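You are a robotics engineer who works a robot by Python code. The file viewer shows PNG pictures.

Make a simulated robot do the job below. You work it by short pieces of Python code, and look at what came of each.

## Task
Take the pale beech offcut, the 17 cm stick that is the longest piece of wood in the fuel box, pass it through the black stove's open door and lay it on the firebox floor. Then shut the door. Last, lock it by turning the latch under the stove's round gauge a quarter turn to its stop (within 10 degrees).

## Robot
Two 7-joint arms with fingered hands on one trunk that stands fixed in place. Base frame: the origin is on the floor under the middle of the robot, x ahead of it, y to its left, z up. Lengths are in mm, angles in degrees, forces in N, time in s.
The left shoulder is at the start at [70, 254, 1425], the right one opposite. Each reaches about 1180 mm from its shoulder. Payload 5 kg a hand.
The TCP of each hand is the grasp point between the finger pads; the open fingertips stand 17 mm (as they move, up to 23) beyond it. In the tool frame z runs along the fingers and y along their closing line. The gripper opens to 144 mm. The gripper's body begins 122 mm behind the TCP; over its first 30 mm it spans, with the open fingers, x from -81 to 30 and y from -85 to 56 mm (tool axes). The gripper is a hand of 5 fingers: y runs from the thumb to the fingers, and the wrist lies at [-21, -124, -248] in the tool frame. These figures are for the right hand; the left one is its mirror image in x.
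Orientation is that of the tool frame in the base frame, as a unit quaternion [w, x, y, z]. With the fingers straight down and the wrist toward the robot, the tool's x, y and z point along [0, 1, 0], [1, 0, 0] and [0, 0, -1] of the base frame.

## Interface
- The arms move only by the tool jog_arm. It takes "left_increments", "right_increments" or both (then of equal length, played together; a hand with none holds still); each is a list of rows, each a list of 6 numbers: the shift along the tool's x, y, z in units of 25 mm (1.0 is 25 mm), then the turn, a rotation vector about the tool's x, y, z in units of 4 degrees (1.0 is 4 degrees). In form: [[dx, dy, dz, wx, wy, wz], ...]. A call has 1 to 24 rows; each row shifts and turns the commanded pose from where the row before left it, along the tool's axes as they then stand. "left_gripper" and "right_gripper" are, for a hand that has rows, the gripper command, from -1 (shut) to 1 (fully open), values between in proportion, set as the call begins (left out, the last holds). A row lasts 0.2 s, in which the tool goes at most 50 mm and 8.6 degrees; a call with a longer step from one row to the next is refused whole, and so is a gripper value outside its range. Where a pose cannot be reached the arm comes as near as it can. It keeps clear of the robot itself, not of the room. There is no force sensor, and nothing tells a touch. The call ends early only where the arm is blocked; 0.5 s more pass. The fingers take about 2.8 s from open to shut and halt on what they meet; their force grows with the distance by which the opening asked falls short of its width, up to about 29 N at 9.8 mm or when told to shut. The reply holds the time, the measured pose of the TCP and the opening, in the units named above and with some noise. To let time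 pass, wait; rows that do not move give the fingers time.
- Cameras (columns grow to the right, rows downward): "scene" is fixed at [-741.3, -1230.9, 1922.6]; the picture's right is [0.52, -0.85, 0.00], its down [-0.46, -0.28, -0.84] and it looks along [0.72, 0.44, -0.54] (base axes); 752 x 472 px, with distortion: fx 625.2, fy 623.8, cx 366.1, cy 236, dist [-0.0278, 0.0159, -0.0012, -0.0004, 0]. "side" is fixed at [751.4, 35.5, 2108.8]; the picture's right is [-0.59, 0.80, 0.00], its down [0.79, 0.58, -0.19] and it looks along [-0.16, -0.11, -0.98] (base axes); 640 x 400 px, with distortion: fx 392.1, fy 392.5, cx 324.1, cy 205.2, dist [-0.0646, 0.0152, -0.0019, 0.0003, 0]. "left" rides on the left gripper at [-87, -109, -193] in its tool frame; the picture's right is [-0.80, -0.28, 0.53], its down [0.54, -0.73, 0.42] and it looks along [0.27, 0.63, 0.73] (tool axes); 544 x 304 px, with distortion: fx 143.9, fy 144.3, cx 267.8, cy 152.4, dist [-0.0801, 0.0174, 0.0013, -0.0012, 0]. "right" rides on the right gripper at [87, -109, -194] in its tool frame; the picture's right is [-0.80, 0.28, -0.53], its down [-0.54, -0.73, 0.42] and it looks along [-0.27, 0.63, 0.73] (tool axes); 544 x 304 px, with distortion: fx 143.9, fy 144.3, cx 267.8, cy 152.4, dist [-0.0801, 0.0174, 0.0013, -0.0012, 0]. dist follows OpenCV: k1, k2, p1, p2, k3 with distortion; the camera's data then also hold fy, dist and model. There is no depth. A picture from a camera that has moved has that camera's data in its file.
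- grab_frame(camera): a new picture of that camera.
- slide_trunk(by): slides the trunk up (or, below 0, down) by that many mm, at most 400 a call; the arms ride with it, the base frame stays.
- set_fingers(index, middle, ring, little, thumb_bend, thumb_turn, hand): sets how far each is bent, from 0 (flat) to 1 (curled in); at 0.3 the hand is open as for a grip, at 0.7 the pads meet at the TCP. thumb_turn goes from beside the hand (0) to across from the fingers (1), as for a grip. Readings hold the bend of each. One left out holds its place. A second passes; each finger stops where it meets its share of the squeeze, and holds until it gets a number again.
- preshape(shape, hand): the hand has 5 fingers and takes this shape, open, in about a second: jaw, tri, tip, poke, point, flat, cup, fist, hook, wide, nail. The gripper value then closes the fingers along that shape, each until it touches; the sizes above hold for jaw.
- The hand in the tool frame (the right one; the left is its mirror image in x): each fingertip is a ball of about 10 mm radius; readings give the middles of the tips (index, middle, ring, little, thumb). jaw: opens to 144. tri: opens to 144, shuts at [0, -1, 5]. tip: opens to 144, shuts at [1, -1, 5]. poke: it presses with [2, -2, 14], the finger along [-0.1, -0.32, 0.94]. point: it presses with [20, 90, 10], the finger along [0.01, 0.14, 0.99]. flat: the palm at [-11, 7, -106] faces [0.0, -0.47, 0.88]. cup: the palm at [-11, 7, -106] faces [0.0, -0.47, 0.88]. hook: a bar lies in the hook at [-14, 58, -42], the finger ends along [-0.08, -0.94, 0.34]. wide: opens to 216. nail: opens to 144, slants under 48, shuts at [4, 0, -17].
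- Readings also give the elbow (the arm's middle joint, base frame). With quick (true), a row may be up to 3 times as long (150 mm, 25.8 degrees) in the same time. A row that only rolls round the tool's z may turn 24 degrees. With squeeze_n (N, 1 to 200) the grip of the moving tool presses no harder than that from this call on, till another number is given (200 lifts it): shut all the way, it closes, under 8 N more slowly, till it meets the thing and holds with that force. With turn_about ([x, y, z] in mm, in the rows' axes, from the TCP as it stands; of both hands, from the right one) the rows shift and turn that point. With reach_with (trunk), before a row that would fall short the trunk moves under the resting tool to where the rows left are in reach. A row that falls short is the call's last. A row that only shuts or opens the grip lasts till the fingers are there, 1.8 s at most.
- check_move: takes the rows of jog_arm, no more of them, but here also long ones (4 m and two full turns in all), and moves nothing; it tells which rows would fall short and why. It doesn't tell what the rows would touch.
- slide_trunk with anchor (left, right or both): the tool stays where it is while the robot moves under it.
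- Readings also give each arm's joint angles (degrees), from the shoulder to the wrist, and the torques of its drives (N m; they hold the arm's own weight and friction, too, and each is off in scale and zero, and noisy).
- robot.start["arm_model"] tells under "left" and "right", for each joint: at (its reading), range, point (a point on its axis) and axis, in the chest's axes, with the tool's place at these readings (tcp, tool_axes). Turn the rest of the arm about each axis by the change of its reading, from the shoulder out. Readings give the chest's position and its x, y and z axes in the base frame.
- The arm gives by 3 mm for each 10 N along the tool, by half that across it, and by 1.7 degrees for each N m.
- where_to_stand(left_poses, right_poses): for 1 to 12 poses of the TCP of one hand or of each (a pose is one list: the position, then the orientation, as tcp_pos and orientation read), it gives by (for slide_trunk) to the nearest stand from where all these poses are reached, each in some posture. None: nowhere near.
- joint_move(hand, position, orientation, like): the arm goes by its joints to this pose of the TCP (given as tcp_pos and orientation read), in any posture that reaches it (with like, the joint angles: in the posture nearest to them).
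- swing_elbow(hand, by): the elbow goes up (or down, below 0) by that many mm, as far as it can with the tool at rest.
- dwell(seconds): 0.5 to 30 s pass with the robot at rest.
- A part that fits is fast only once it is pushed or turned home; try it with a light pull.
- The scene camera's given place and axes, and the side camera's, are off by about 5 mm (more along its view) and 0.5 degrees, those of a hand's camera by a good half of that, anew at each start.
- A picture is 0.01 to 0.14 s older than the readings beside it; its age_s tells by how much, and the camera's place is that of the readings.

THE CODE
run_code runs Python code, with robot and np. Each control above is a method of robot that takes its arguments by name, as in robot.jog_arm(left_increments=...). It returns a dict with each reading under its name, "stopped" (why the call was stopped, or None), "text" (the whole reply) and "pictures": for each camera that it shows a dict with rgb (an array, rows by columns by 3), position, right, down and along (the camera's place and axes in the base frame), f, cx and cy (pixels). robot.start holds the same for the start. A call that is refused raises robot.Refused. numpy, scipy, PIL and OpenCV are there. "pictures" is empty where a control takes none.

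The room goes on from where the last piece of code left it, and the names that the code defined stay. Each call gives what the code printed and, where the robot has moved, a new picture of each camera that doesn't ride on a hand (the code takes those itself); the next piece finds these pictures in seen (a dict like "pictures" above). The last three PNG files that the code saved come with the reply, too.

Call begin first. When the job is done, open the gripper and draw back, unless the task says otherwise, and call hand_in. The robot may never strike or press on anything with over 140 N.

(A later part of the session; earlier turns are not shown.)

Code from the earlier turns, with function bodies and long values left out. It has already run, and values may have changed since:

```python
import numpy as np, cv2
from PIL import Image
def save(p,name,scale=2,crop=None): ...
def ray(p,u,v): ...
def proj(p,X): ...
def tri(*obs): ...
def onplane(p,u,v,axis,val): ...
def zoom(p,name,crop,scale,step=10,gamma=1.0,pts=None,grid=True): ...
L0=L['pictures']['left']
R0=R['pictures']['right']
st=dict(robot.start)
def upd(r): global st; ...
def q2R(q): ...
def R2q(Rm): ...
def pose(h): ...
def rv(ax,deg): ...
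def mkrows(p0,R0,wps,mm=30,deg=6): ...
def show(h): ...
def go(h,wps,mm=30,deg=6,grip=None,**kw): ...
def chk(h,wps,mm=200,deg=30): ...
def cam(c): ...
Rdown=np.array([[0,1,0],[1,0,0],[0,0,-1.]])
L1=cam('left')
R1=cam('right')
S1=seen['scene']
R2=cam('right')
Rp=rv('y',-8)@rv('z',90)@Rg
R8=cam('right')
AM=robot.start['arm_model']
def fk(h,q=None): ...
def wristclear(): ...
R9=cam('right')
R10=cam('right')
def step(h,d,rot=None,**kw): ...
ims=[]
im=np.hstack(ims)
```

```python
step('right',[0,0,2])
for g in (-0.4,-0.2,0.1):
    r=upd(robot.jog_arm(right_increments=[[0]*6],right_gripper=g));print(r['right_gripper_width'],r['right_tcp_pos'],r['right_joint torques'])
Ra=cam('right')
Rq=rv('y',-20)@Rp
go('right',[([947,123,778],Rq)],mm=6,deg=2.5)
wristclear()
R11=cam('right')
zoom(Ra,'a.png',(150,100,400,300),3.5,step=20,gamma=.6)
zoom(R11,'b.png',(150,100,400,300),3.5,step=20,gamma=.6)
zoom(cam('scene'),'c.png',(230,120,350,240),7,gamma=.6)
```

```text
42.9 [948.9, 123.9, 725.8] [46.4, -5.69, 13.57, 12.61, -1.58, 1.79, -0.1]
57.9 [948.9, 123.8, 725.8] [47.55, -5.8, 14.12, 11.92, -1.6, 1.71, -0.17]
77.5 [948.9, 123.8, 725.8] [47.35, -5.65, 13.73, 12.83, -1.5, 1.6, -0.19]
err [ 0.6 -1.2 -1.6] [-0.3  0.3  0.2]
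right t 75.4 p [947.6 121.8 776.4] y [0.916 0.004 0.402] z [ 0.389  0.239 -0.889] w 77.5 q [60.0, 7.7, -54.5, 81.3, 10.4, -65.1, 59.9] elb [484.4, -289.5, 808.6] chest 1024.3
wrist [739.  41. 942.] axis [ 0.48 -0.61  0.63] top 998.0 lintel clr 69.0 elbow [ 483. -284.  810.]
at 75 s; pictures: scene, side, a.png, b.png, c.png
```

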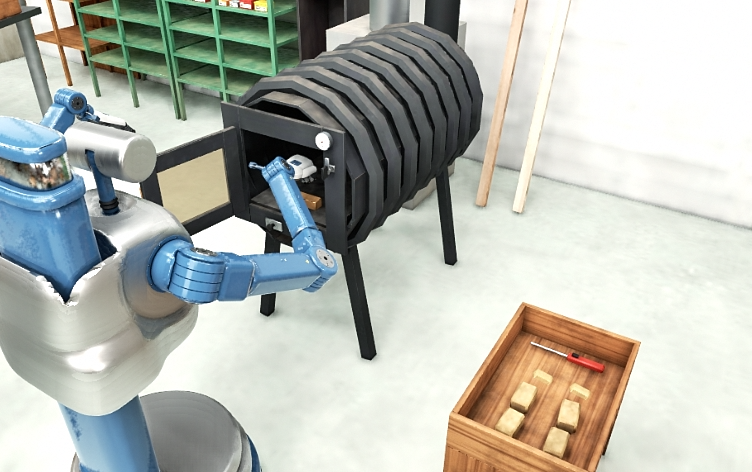

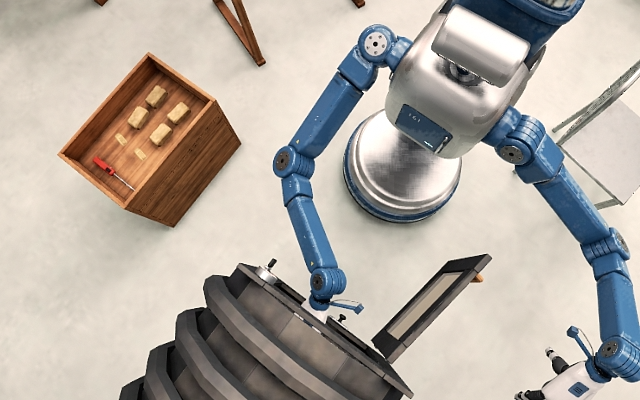

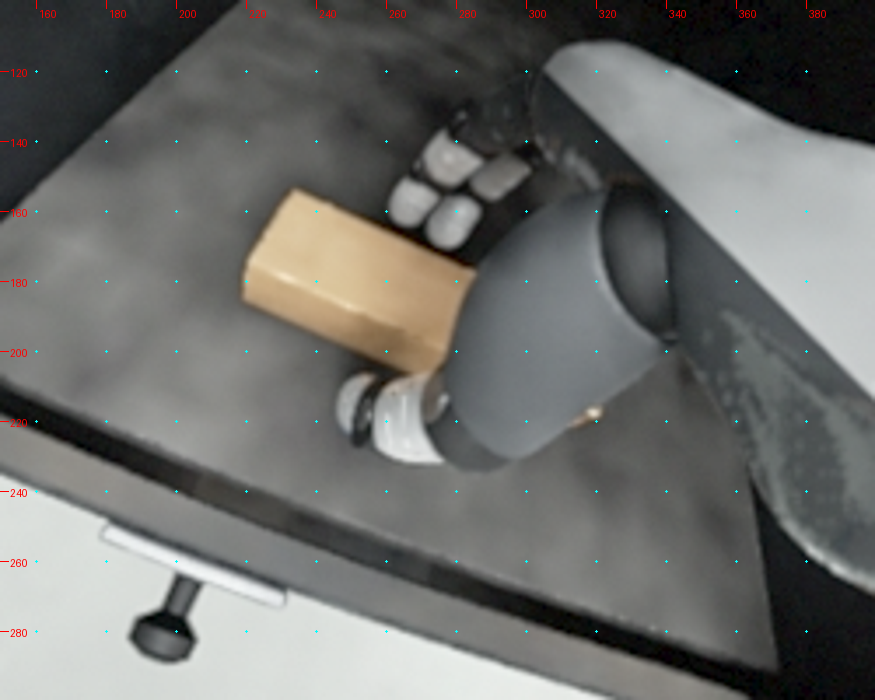

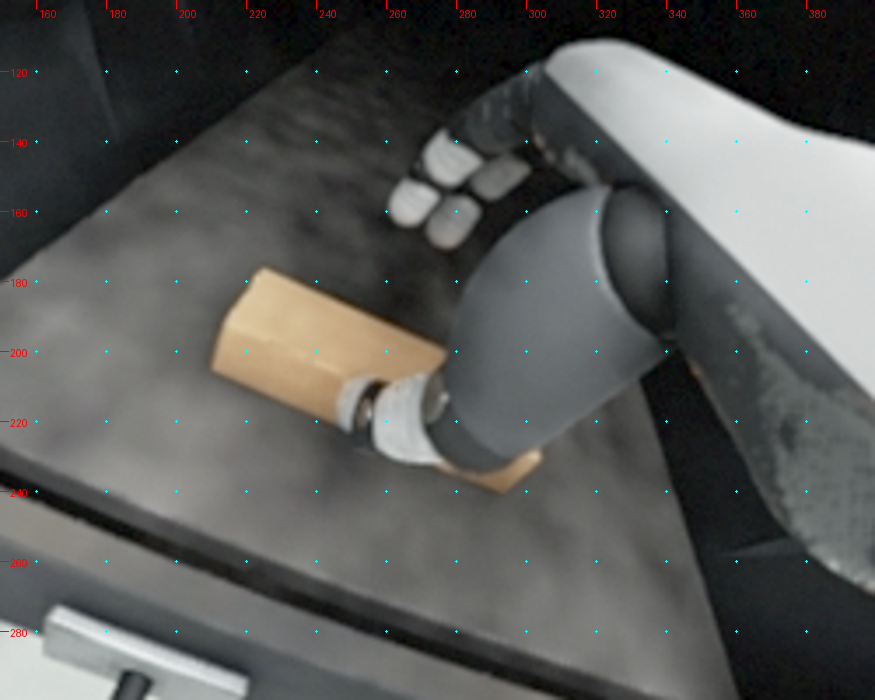

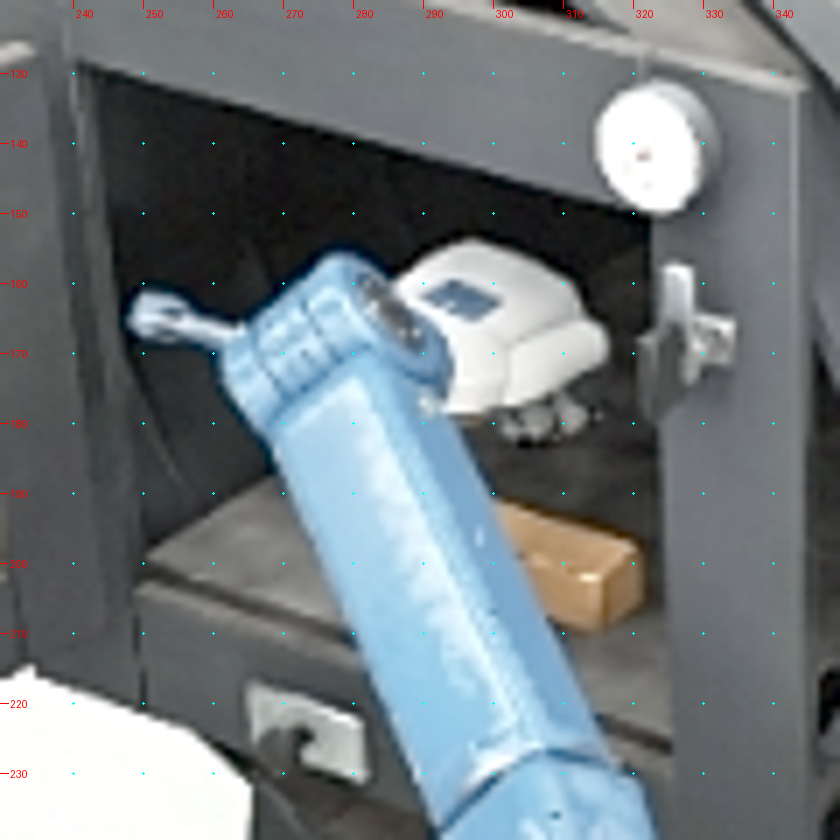

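```python
go('right',[([900,120,790],Rq),([720,100,800],Rq)],mm=20)
Rb=cam('right')
go('right',[([700,-230,880],rv('y',-45)@Rdown)],mm=25,deg=4)
go('right',[([740,-270,890],rv('z',15)@rv('y',-45)@Rdown)],mm=25,deg=4)
R12=cam('right')
print(R12['position'])
zoom(Rb,'a.png',(0,0,544,304),2.5,step=20,gamma=.6)
u,v=proj(R12,[810,-118,975])[0].astype(int)
zoom(R12,'b.png',(u-50,v-50,u+50,v+50),10,gamma=.55)
zoom(cam('scene'),'c.png',(230,120,350,240),7,gamma=.6)
```

```text
err [-1.6  1.8  0.3] [ 0.  -0.3 -0. ]
right t 78.5 p [718.4 101.8 800.3] y [ 0.912 -0.     0.411] z [ 0.399  0.243 -0.884] w 77.6 q [50.5, 15.3, -57.3, 119.4, 4.0, -90.6, 67.5] elb [436.1, -347.2, 745.7] chest 1023.9
err [ 0.1 -0.8 -1.9] [0.2 0.4 0.1]
right t 81.8 p [ 700.1 -230.8  878.1] y [ 0.712 -0.002  0.703] z [ 0.703  0.004 -0.712] w 77.6 q [40.6, 56.6, -44.4, 141.0, -0.7, -75.5, 67.2] elb [269.7, -631.6, 830.6] chest 1026.7
err [ 0.9 -1.7 -1. ] [-0.1  0.1 -0.4]
right t 83.3 p [ 740.9 -271.7  889. ] y [0.685 0.179 0.706] z [ 0.684  0.177 -0.708] w 77.6 q [40.1, 69.5, -40.5, 131.9, 13.4, -43.7, 64.5] elb [210.4, -684.6, 903.0] chest 1026.7
[ 509.3 -240.8  950.6]
at 83 s; pictures: scene, side, a.png, b.png, c.png
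```

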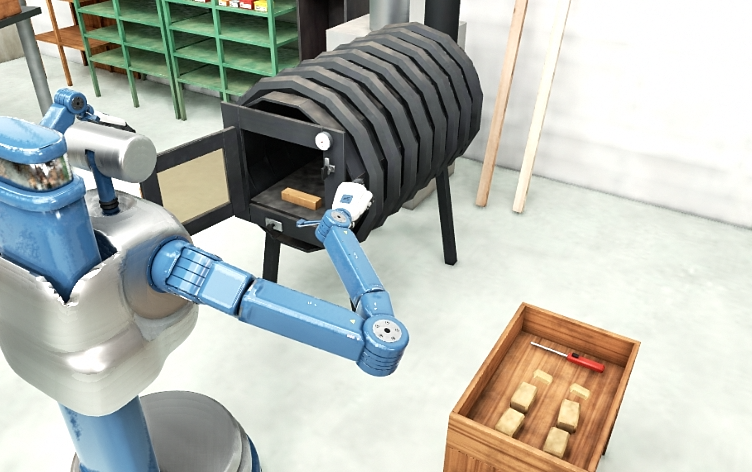

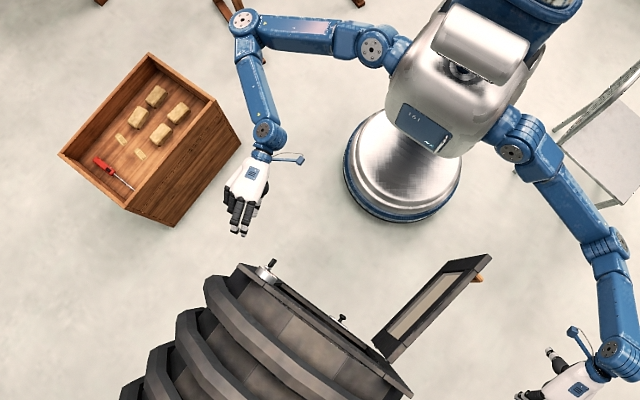

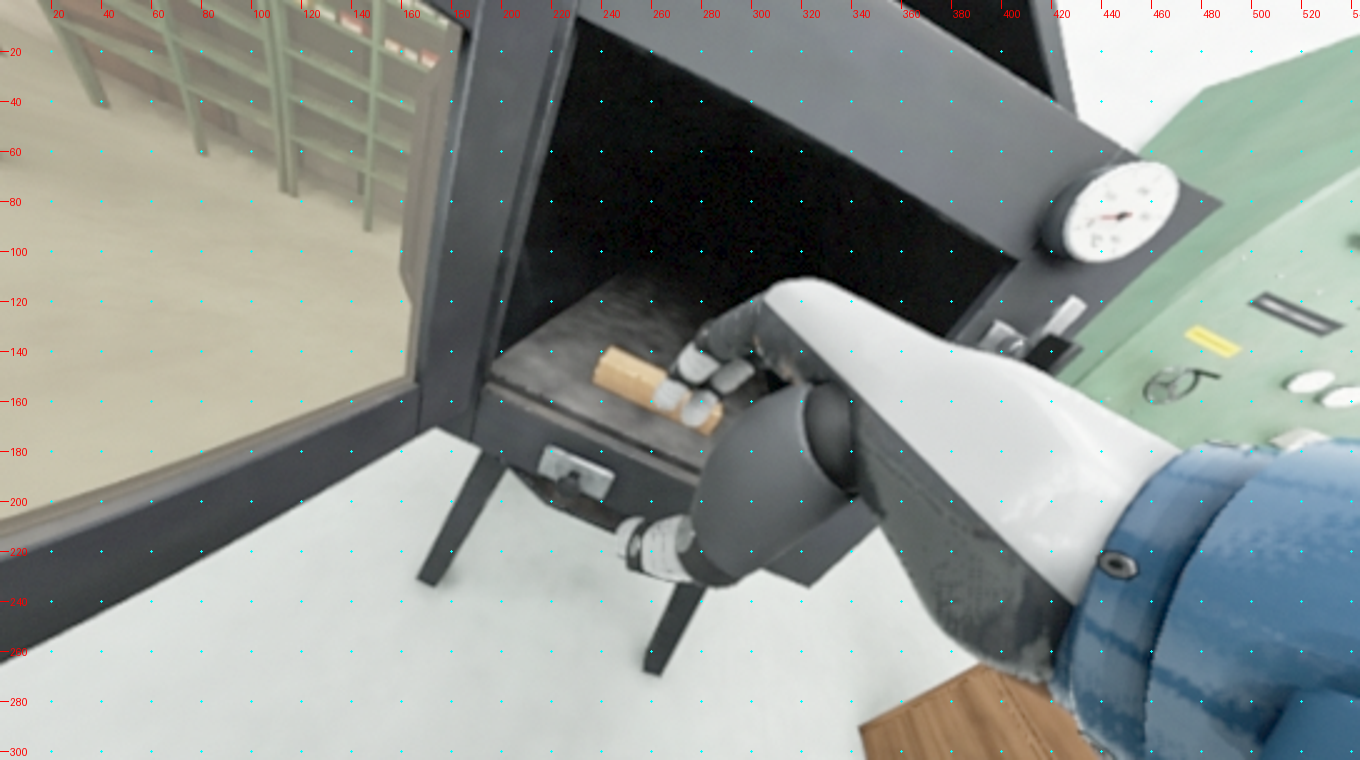

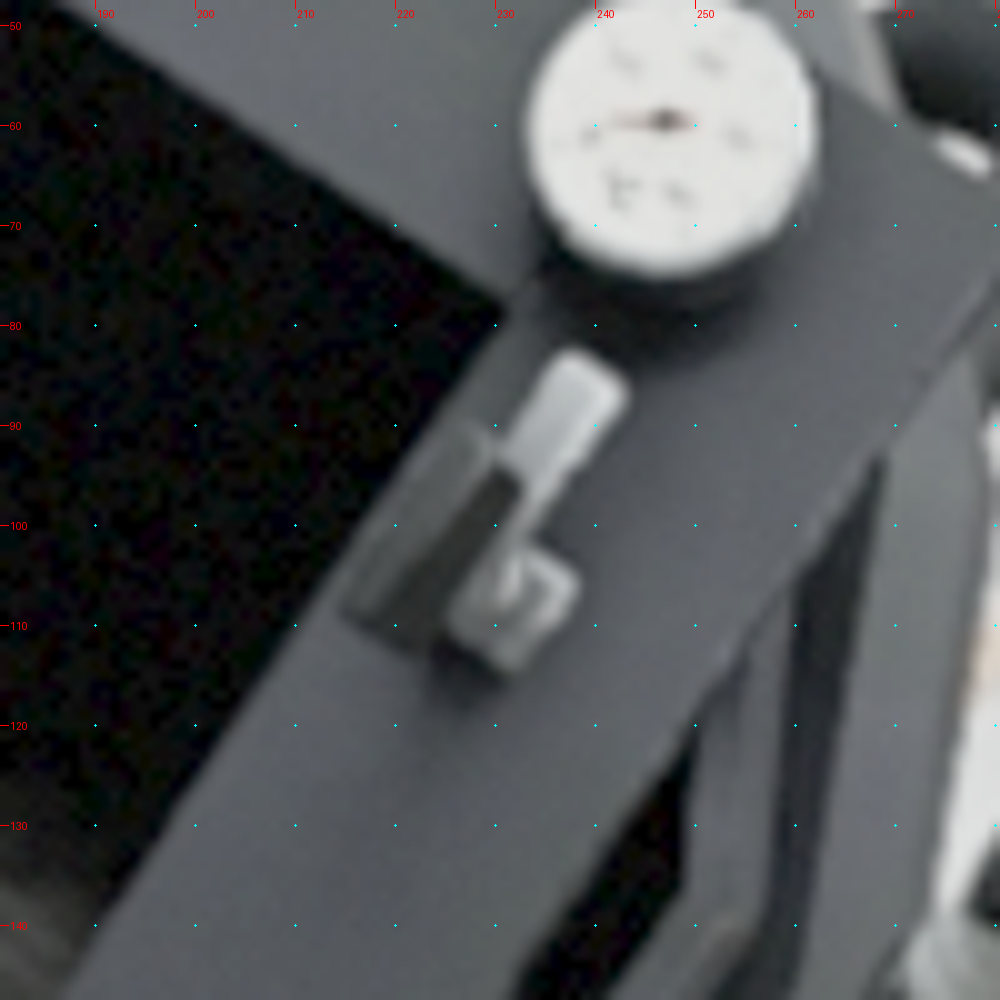

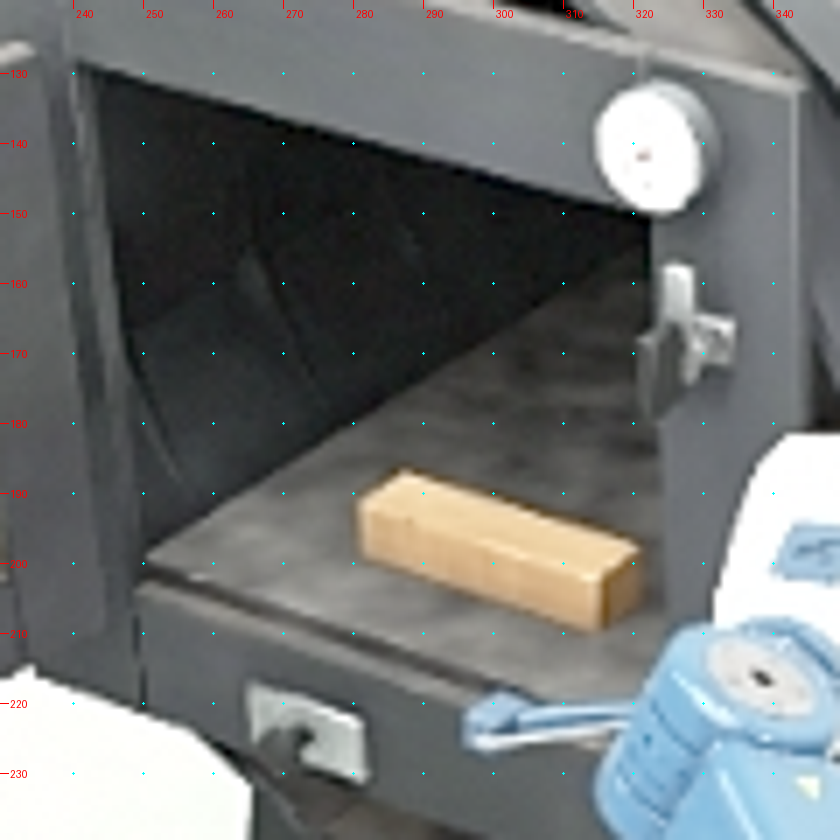

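```python
S3=seen['scene'];D3=seen['side']
show('left')
L2=cam('left')
Rl2=rv('z',-35)@rv('y',-20)@Rdown
go('left',[([560,660,900],Rl2)],mm=25,deg=4)
L3=cam('left')
zoom(L2,'a.png',(270,0,544,304),3.5,step=20,gamma=.6)
zoom(L3,'b.png',(200,0,544,304),3.5,step=20,gamma=.6)
zoom(D3,'c.png',(360,240,510,400),6,gamma=.6)
```

```text
left t 83.3 p [599.  702.4 900.6] y [ 1.    -0.    -0.001] z [-0.001 -0.001 -1.   ] w 143.7 q [11.4, 69.4, 26.2, 100.6, 71.6, -92.5, 1.1] elb [132.5, 695.2, 883.7] chest 1026.7
err [ 1.  -1.5  1. ] [ 0.1 -0.2  0.2]
left t 86.1 p [561.  658.5 901. ] y [ 0.771 -0.536  0.344] z [ 0.284 -0.194 -0.939] w 143.7 q [9.3, 54.6, 43.5, 99.6, 92.0, -96.6, -34.1] elb [135.8, 649.0, 781.4] chest 1026.7
at 86 s; pictures: scene, side, a.png, b.png, c.png
```

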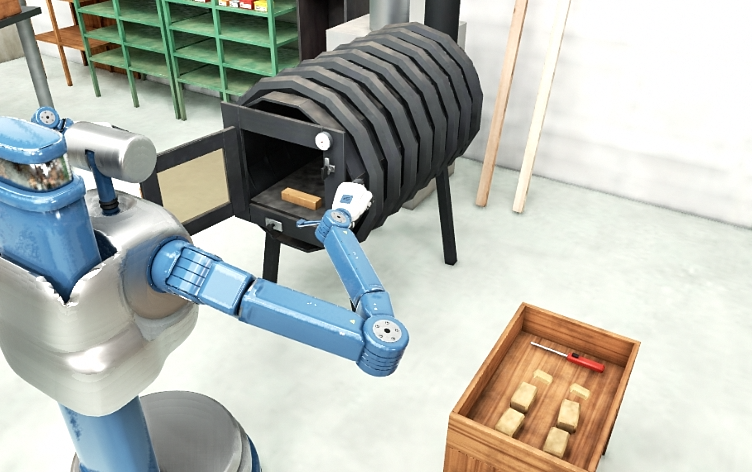

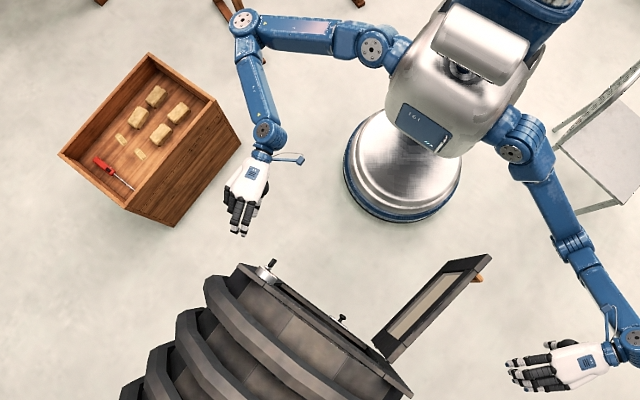

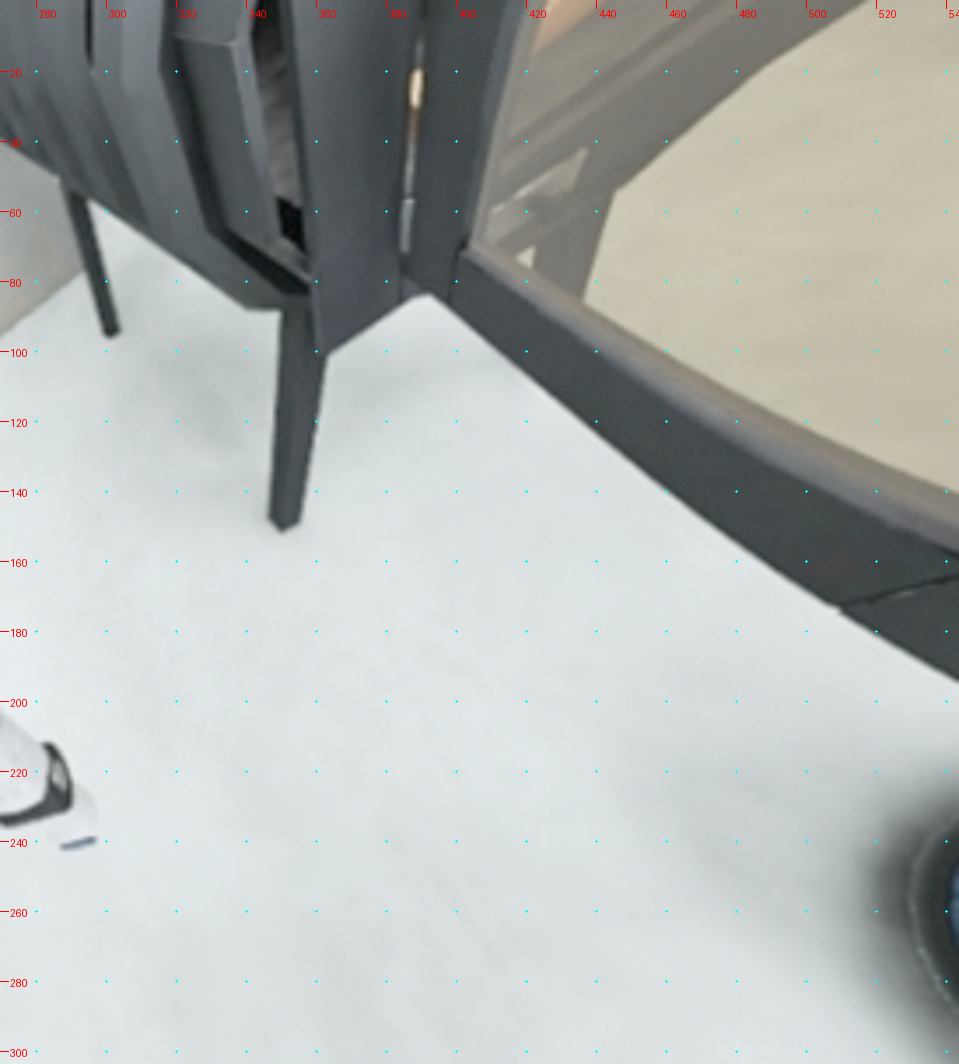

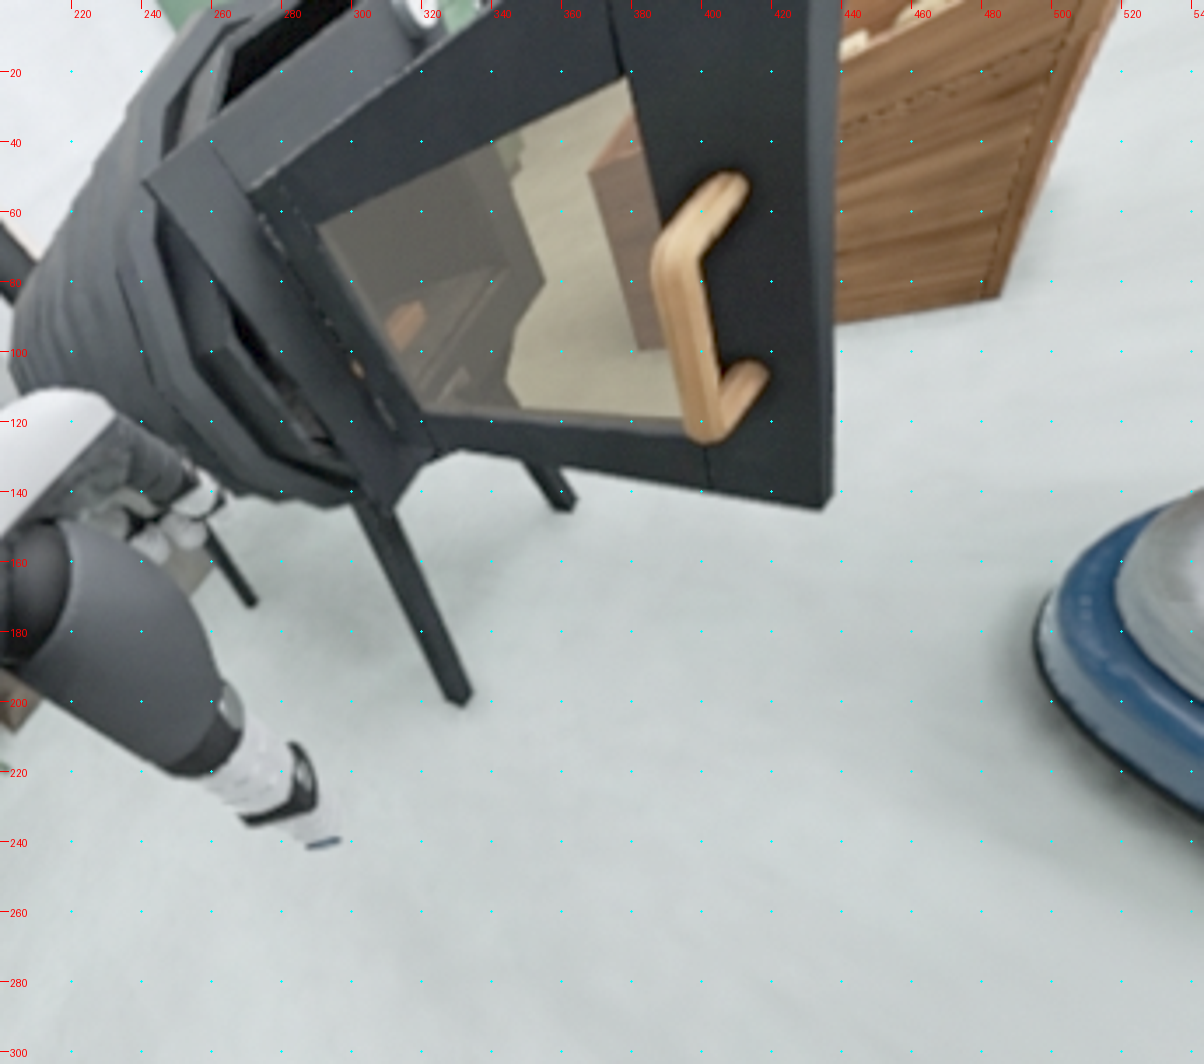

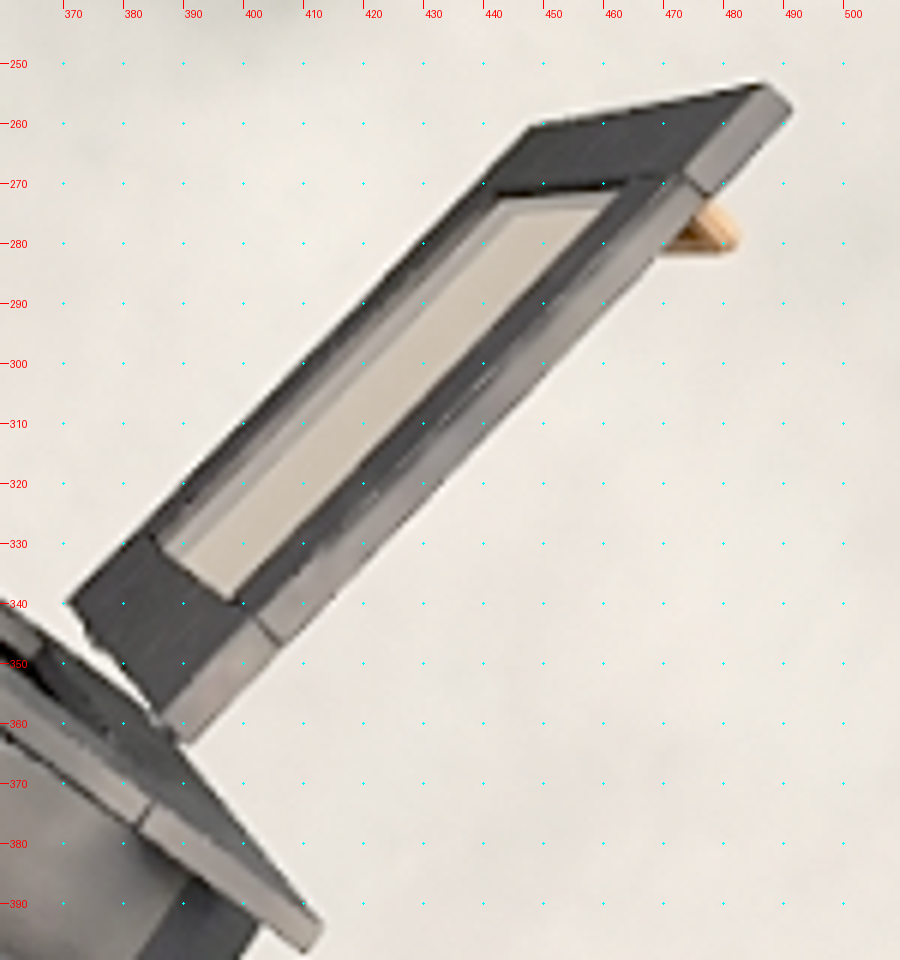

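```python
zoom(L1,'a.png',(350,50,544,240),5,gamma=.6)
zoom(S3,'b.png',(120,110,260,260),6,gamma=.6)
print('outer bottom free',tri((L3,434,145),(L1,441,219)))
print('outer top hinge',tri((L3,270,55),(D3,391,363.5),(L1,386.5,92)))
print('inner top hinge',tri((S3,234,126),(D3,385,359)))
print('handle top',tri((L3,392.5,73),(D3,480.5,280),(L1,464,205)))
print('handle bot',tri((L3,402,121),(L1,429,211)))
for z in (1015,1025): print(z,onplane(D3,487,253,2,z),onplane(D3,491.7,257.7,2,z),onplane(D3,385,359,2,z),onplane(D3,391,363.5,2,z))
print(onplane(D3,448,260.5,2,690),onplane(D3,370.5,339.5,2,690))
print('plate corners',onplane(D3,413.5,394,2,1100),onplane(D3,239,263,2,1100))
```

```text
outer bottom free (array([428.9, 363.3, 685.3]), [2.3, 2.3])
outer top hinge (array([ 814.6,  302.5, 1029.1]), [1.7, 2.7, 2.7])
inner top hinge (array([ 814.5,  284.2, 1038. ]), [3.5, 3.5])
handle top (array([463.3, 398.1, 915.2]), [14.6, 15.7, 23.9])
handle bot (array([466.5, 406.3, 797.4]), [3.1, 3.1])
1015 [ 416.4  357.  1015. ] [ 419.7  374.9 1015. ] [ 818.1  286.8 1015. ] [ 818.2  306.5 1015. ]
1025 [ 419.5  354.1 1025. ] [ 422.7  371.8 1025. ] [ 817.5  284.5 1025. ] [ 817.6  304.  1025. ]
[424.3 350.9 690. ] [814.1 282.8 690. ]
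plate corners [ 839.5  371.4 1100. ] [ 842.2 -168.4 1100. ]
at 86 s; pictures: a.png, b.png
```

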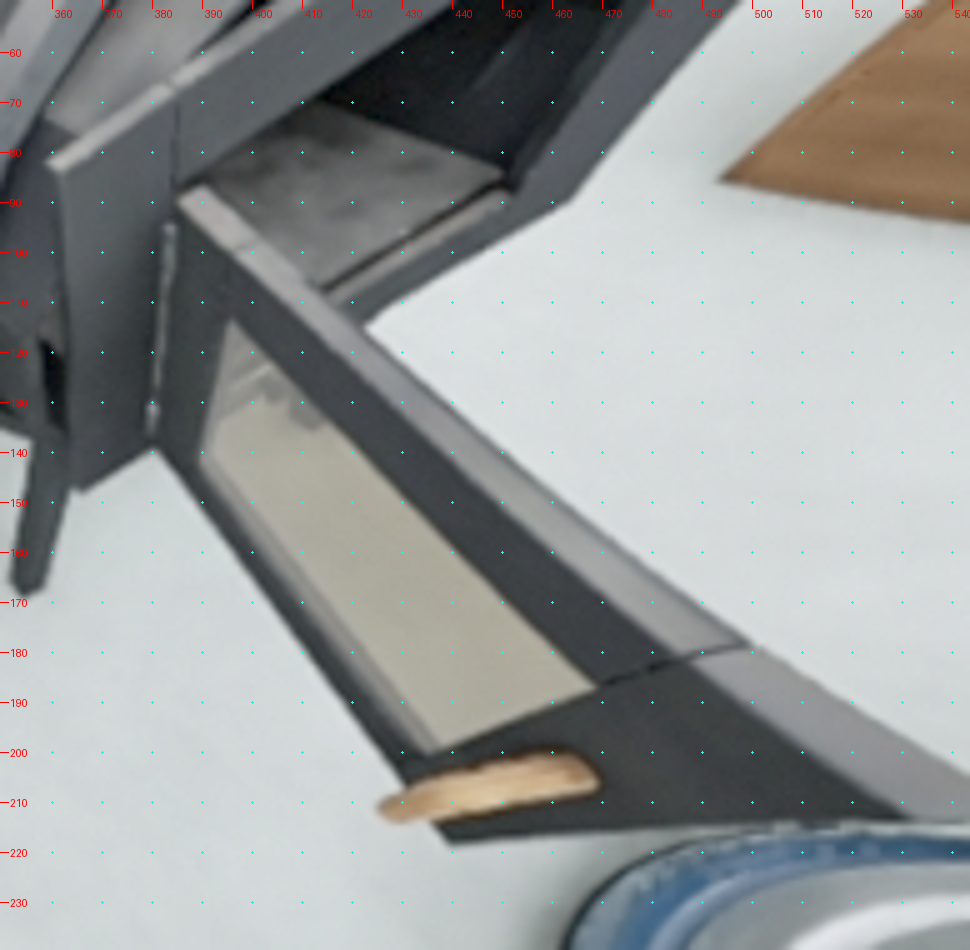

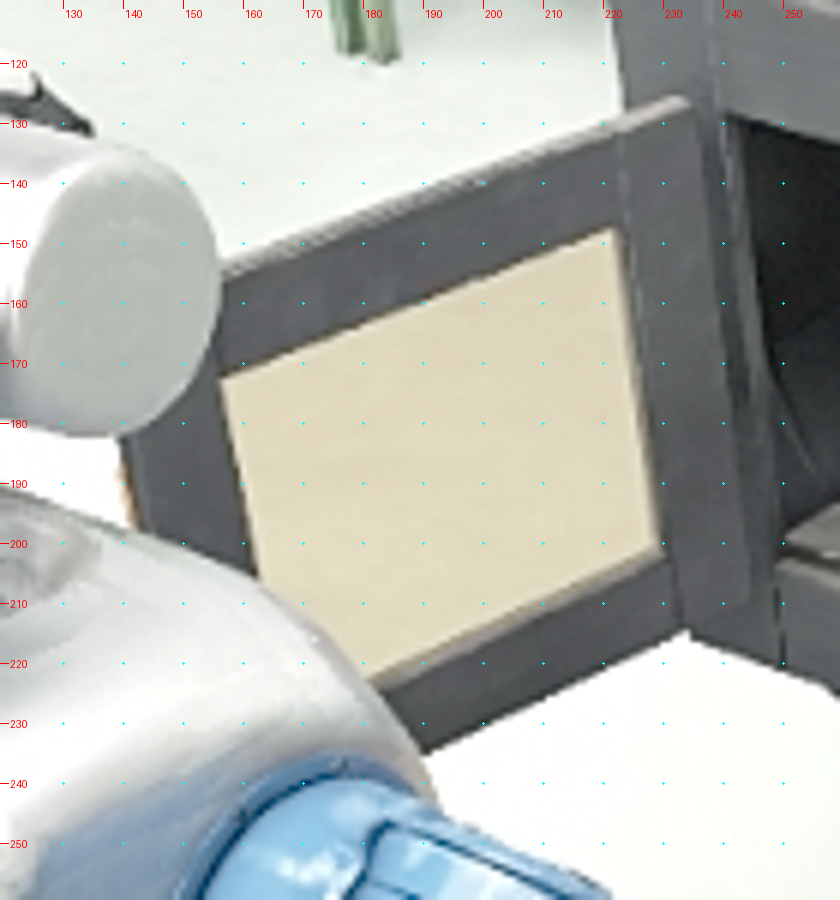

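```python
r=upd(robot.slide_trunk(by=150,anchor='right'));show('right');show('left')
r=upd(robot.preshape(shape='poke',hand='left'));print(r['left_fingertips'],r['left_bend'])
H=np.array([816.,303.])
def doorpose(a,gap=0,r=255,z=1000,head=None,pitch=12):
    # a: heading of the door from its hinge (170 open .. 270 shut); gap: fingertip surface off the outer face
    u=np.array([np.cos(np.radians(a)),np.sin(np.radians(a))]);n=np.array([u[1],-u[0]])
    if head is None: head=-72+(a-170)*0.57
    Rm=rv('z',head)@rv('y',-(90-pitch))@Rdown
    c=np.r_[H+r*u+(gap+10)*n,z]
    return c-Rm@np.array(st['left_fingertips'][0]),Rm
for a in (170,220,270): print(doorpose(a)[0].round())
wps=[doorpose(170,110),doorpose(170,30)]
r=chk('left',wps+[doorpose(a) for a in range(170,271,10)],mm=200,deg=30)
```

```text
right t 88.9 p [ 738.7 -271.1  890.5] y [0.684 0.178 0.707] z [ 0.684  0.179 -0.707] w 77.6 q [22.6, 64.3, -40.3, 126.0, -11.3, -35.8, 75.3] elb [178.6, -667.5, 980.3] chest 1174.7
left t 88.9 p [ 560.1  661.1 1050.3] y [ 0.771 -0.537  0.342] z [ 0.28  -0.196 -0.94 ] w 143.7 q [9.3, 54.7, 43.5, 99.6, 92.0, -96.7, -34.0] elb [134.5, 650.0, 930.6] chest 1174.7
[[-2.6, 9.8, 7.1], [12.3, -4.6, -59.8], [34.6, -9.7, -73.6], [54.5, -13.3, -82.6], [-14.4, 1.1, -55.0]] [0.68, 0.9, 0.93, 0.94, 1.0, 0.95]
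[566. 366. 992.]
[610. 155. 992.]
[798.  53. 992.]
every row is in reach
left fingertips at the last pose, as now bent (base frame): [[804.0, 46.0, 1001.0], [742.0, 79.0, 1001.0], [733.0, 105.0, 999.0], [730.0, 124.0, 998.0], [741.0, 52.0, 1006.0]]
at 90 s; pictures: scene, side
```

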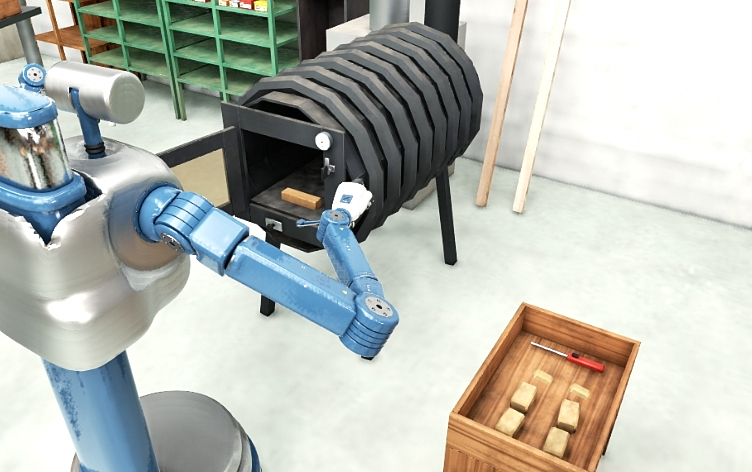

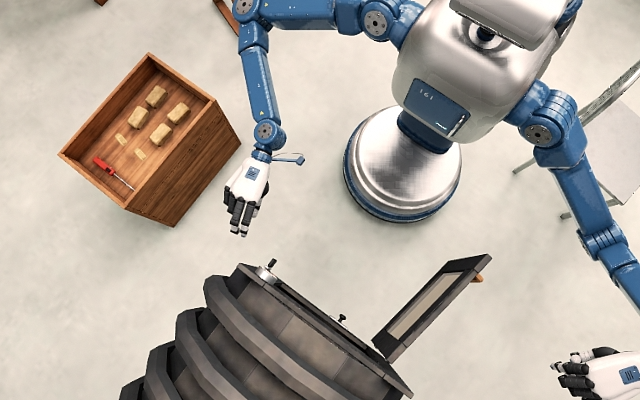

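```python
def ondoor(p,u,v,a=170.2,off=0):
    uu=np.array([np.cos(np.radians(a)),np.sin(np.radians(a)),0]);n=np.array([uu[1],-uu[0],0])
    o,d=ray(p,u,v);X=o+d*((np.r_[H,0]+off*n-o)@n)/(d@n);return round(float((X-np.r_[H,0])@uu)),round(float(X[2]))
print('glass top',ondoor(L3,291,64.5),ondoor(L3,378,21.5),ondoor(S3,221.5,147.5,off=-20),'handle',ondoor(L3,408,52),ondoor(L3,414,106))
go('left',wps,mm=20,deg=4)
L4=cam('left')
zoom(L4,'a.png',(0,0,544,304),2.5,step=20,gamma=.6)
```

```text
glass top (78, 972) (338, 974) (69, 978) handle (370, 912) (368, 802)
err [-1.2 -0.9 -0.1] [0.1 0.2 0.1]
left t 96.2 p [570.3 395.1 991.8] y [ 0.067 -0.199  0.978] z [ 0.303 -0.93  -0.21 ] w 0.1 q [15.2, 13.9, 40.9, 98.0, 124.1, -97.6, -53.6] elb [215.2, 390.5, 746.0] chest 1175.1
at 96 s; pictures: scene, side, a.png
```

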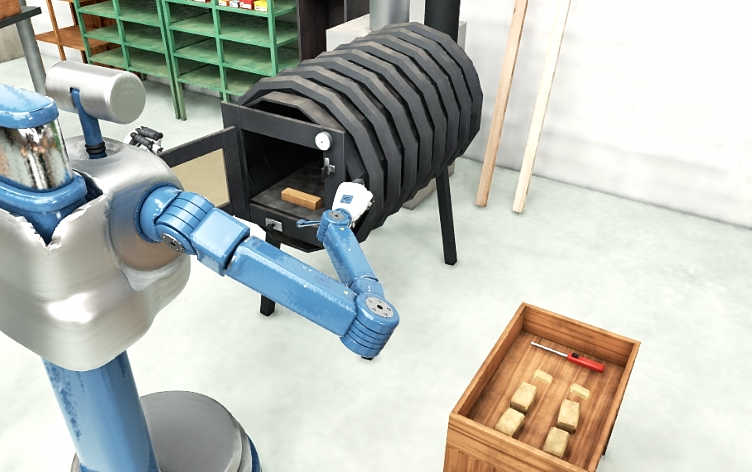

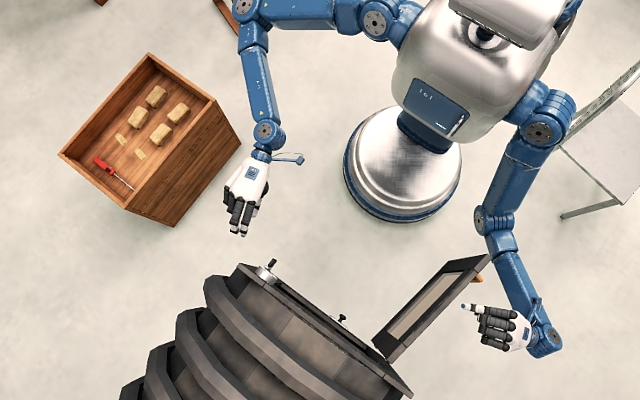

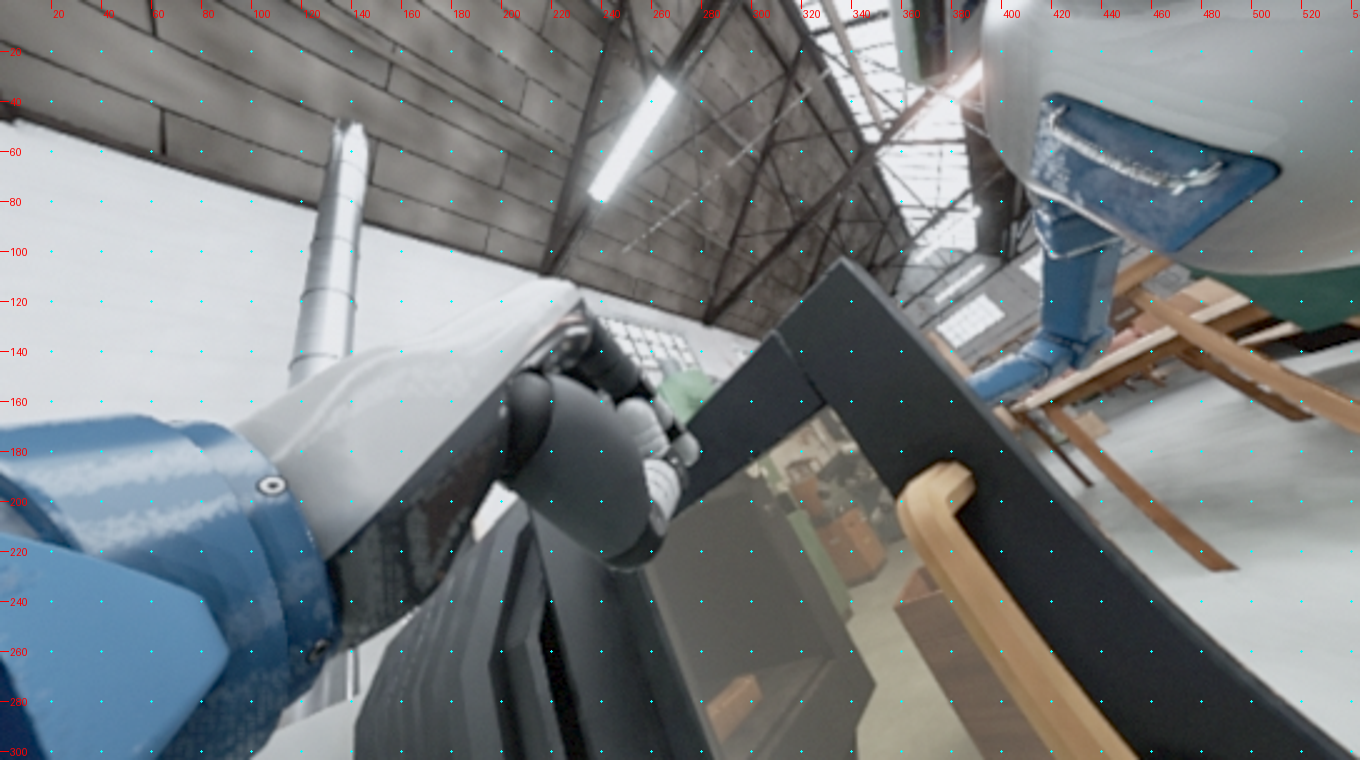

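```python
print(st['left_joint torques'])
go('left',[doorpose(170,0,z=1002)]+[doorpose(a,0,z=1002) for a in np.arange(172,206,2)],mm=10,deg=4)
print(st['left_joint torques'],st['left_fingertips'][0])
L5=cam('left')
zoom(L5,'a.png',(0,0,544,304),2.5,step=20,gamma=.6)
```

```text
[25.73, 29.88, -0.14, 13.99, 1.83, 1.76, -0.09]
err [ 0.4 -0.8  1.4] [ 0.1  0.2 -0.1]
left t 101.0 p [ 579.8  212.6 1003.8] y [ 0.129 -0.167  0.977] z [ 0.592 -0.778 -0.211] w 0.1 q [-5.2, 12.6, 19.8, 126.4, 114.4, -54.2, -64.3] elb [63.4, 370.2, 718.6] chest 1173.6
[15.39, 17.27, 1.92, 14.01, 1.75, 1.36, -0.17] [-3.2, 0.5, 5.0]
at 101 s; pictures: scene, side, a.png
```

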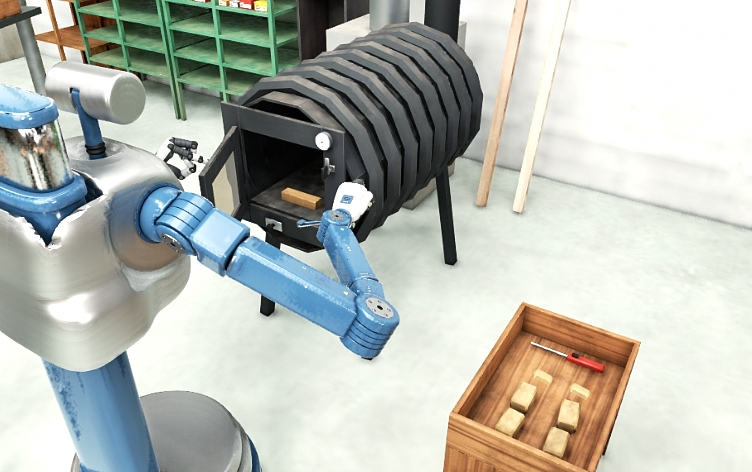

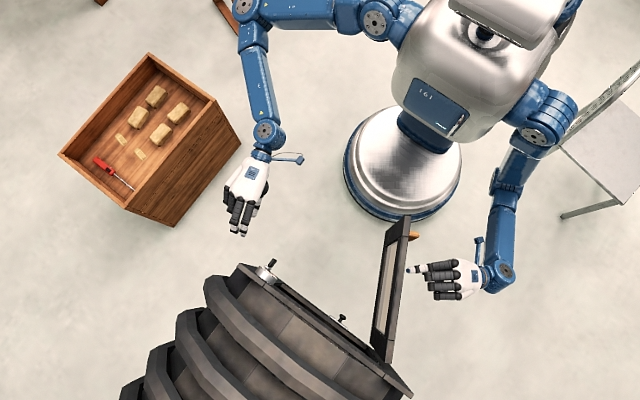

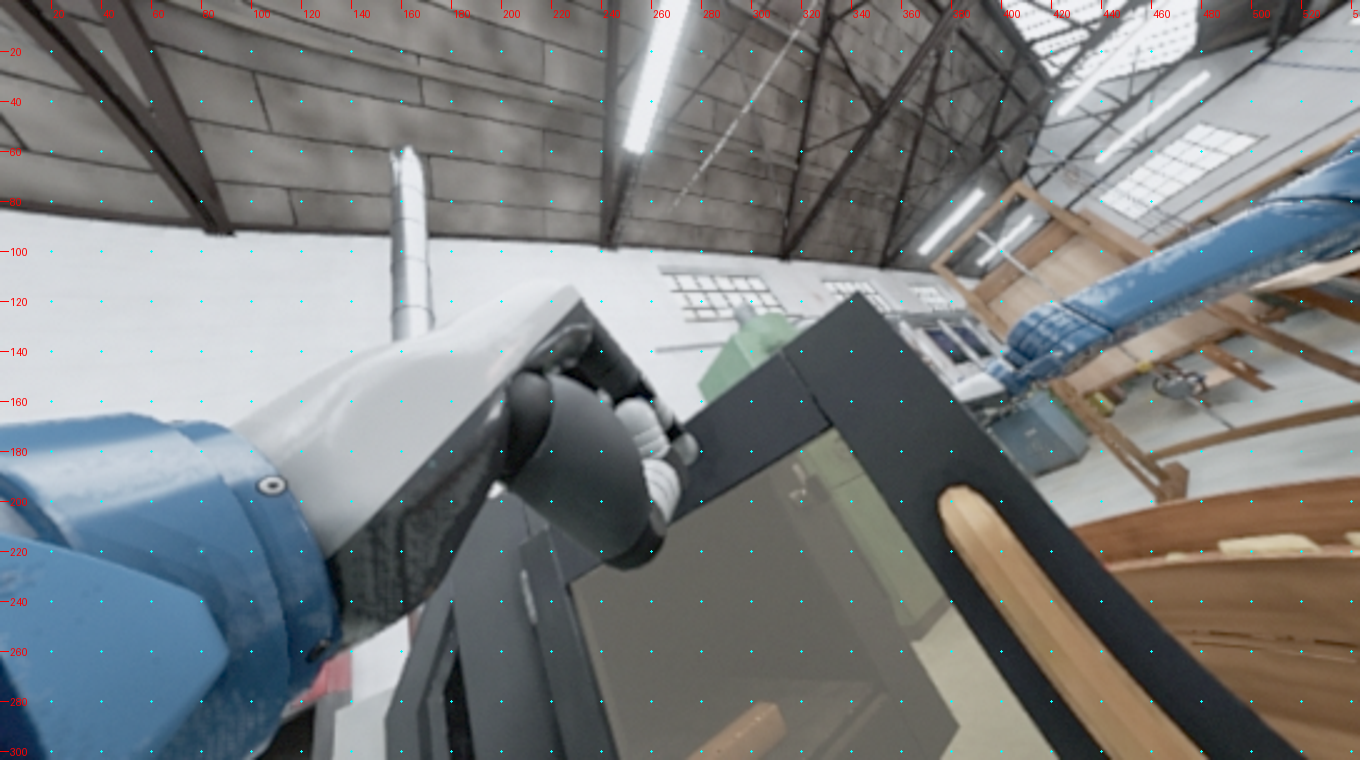

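```python
go('left',[doorpose(a,0,z=1002) for a in np.arange(206,251,2)],mm=10,deg=4)
go('left',[doorpose(a,0,z=1002) for a in np.arange(251,258,1)],mm=10,deg=4)
print(st['left_joint torques'],st['left_fingertips'][0])
zoom(cam('side'),'a.png',(230,230,430,400),5,gamma=.6)
zoom(cam('right'),'b.png',(0,0,330,304),3,gamma=.6,step=20)
```

```text
err [ 0.6  0.9 -0.7] [-0.1 -0.2 -0.2]
left t 106.5 p [ 716.9   72.8 1001.9] y [ 0.182 -0.091  0.979] z [ 0.876 -0.438 -0.203] w 0.1 q [1.8, 5.9, -9.4, 125.0, 58.6, -15.0, -44.5] elb [119.5, 294.7, 708.3] chest 1174.0
err [-0.9 -0.6  1.4] [0.1 0.  0.1]
left t 108.4 p [ 744.6   61.  1004. ] y [ 0.193 -0.081  0.978] z [ 0.905 -0.37  -0.209] w 0.1 q [3.5, -1.4, -8.7, 122.3, 51.2, -16.2, -45.2] elb [132.0, 237.9, 708.8] chest 1174.0
[22.01, -3.17, -0.86, 16.22, 0.58, 2.13, 0.01] [-3.2, 0.5, 5.0]
at 108 s; pictures: scene, side, a.png, b.png
```

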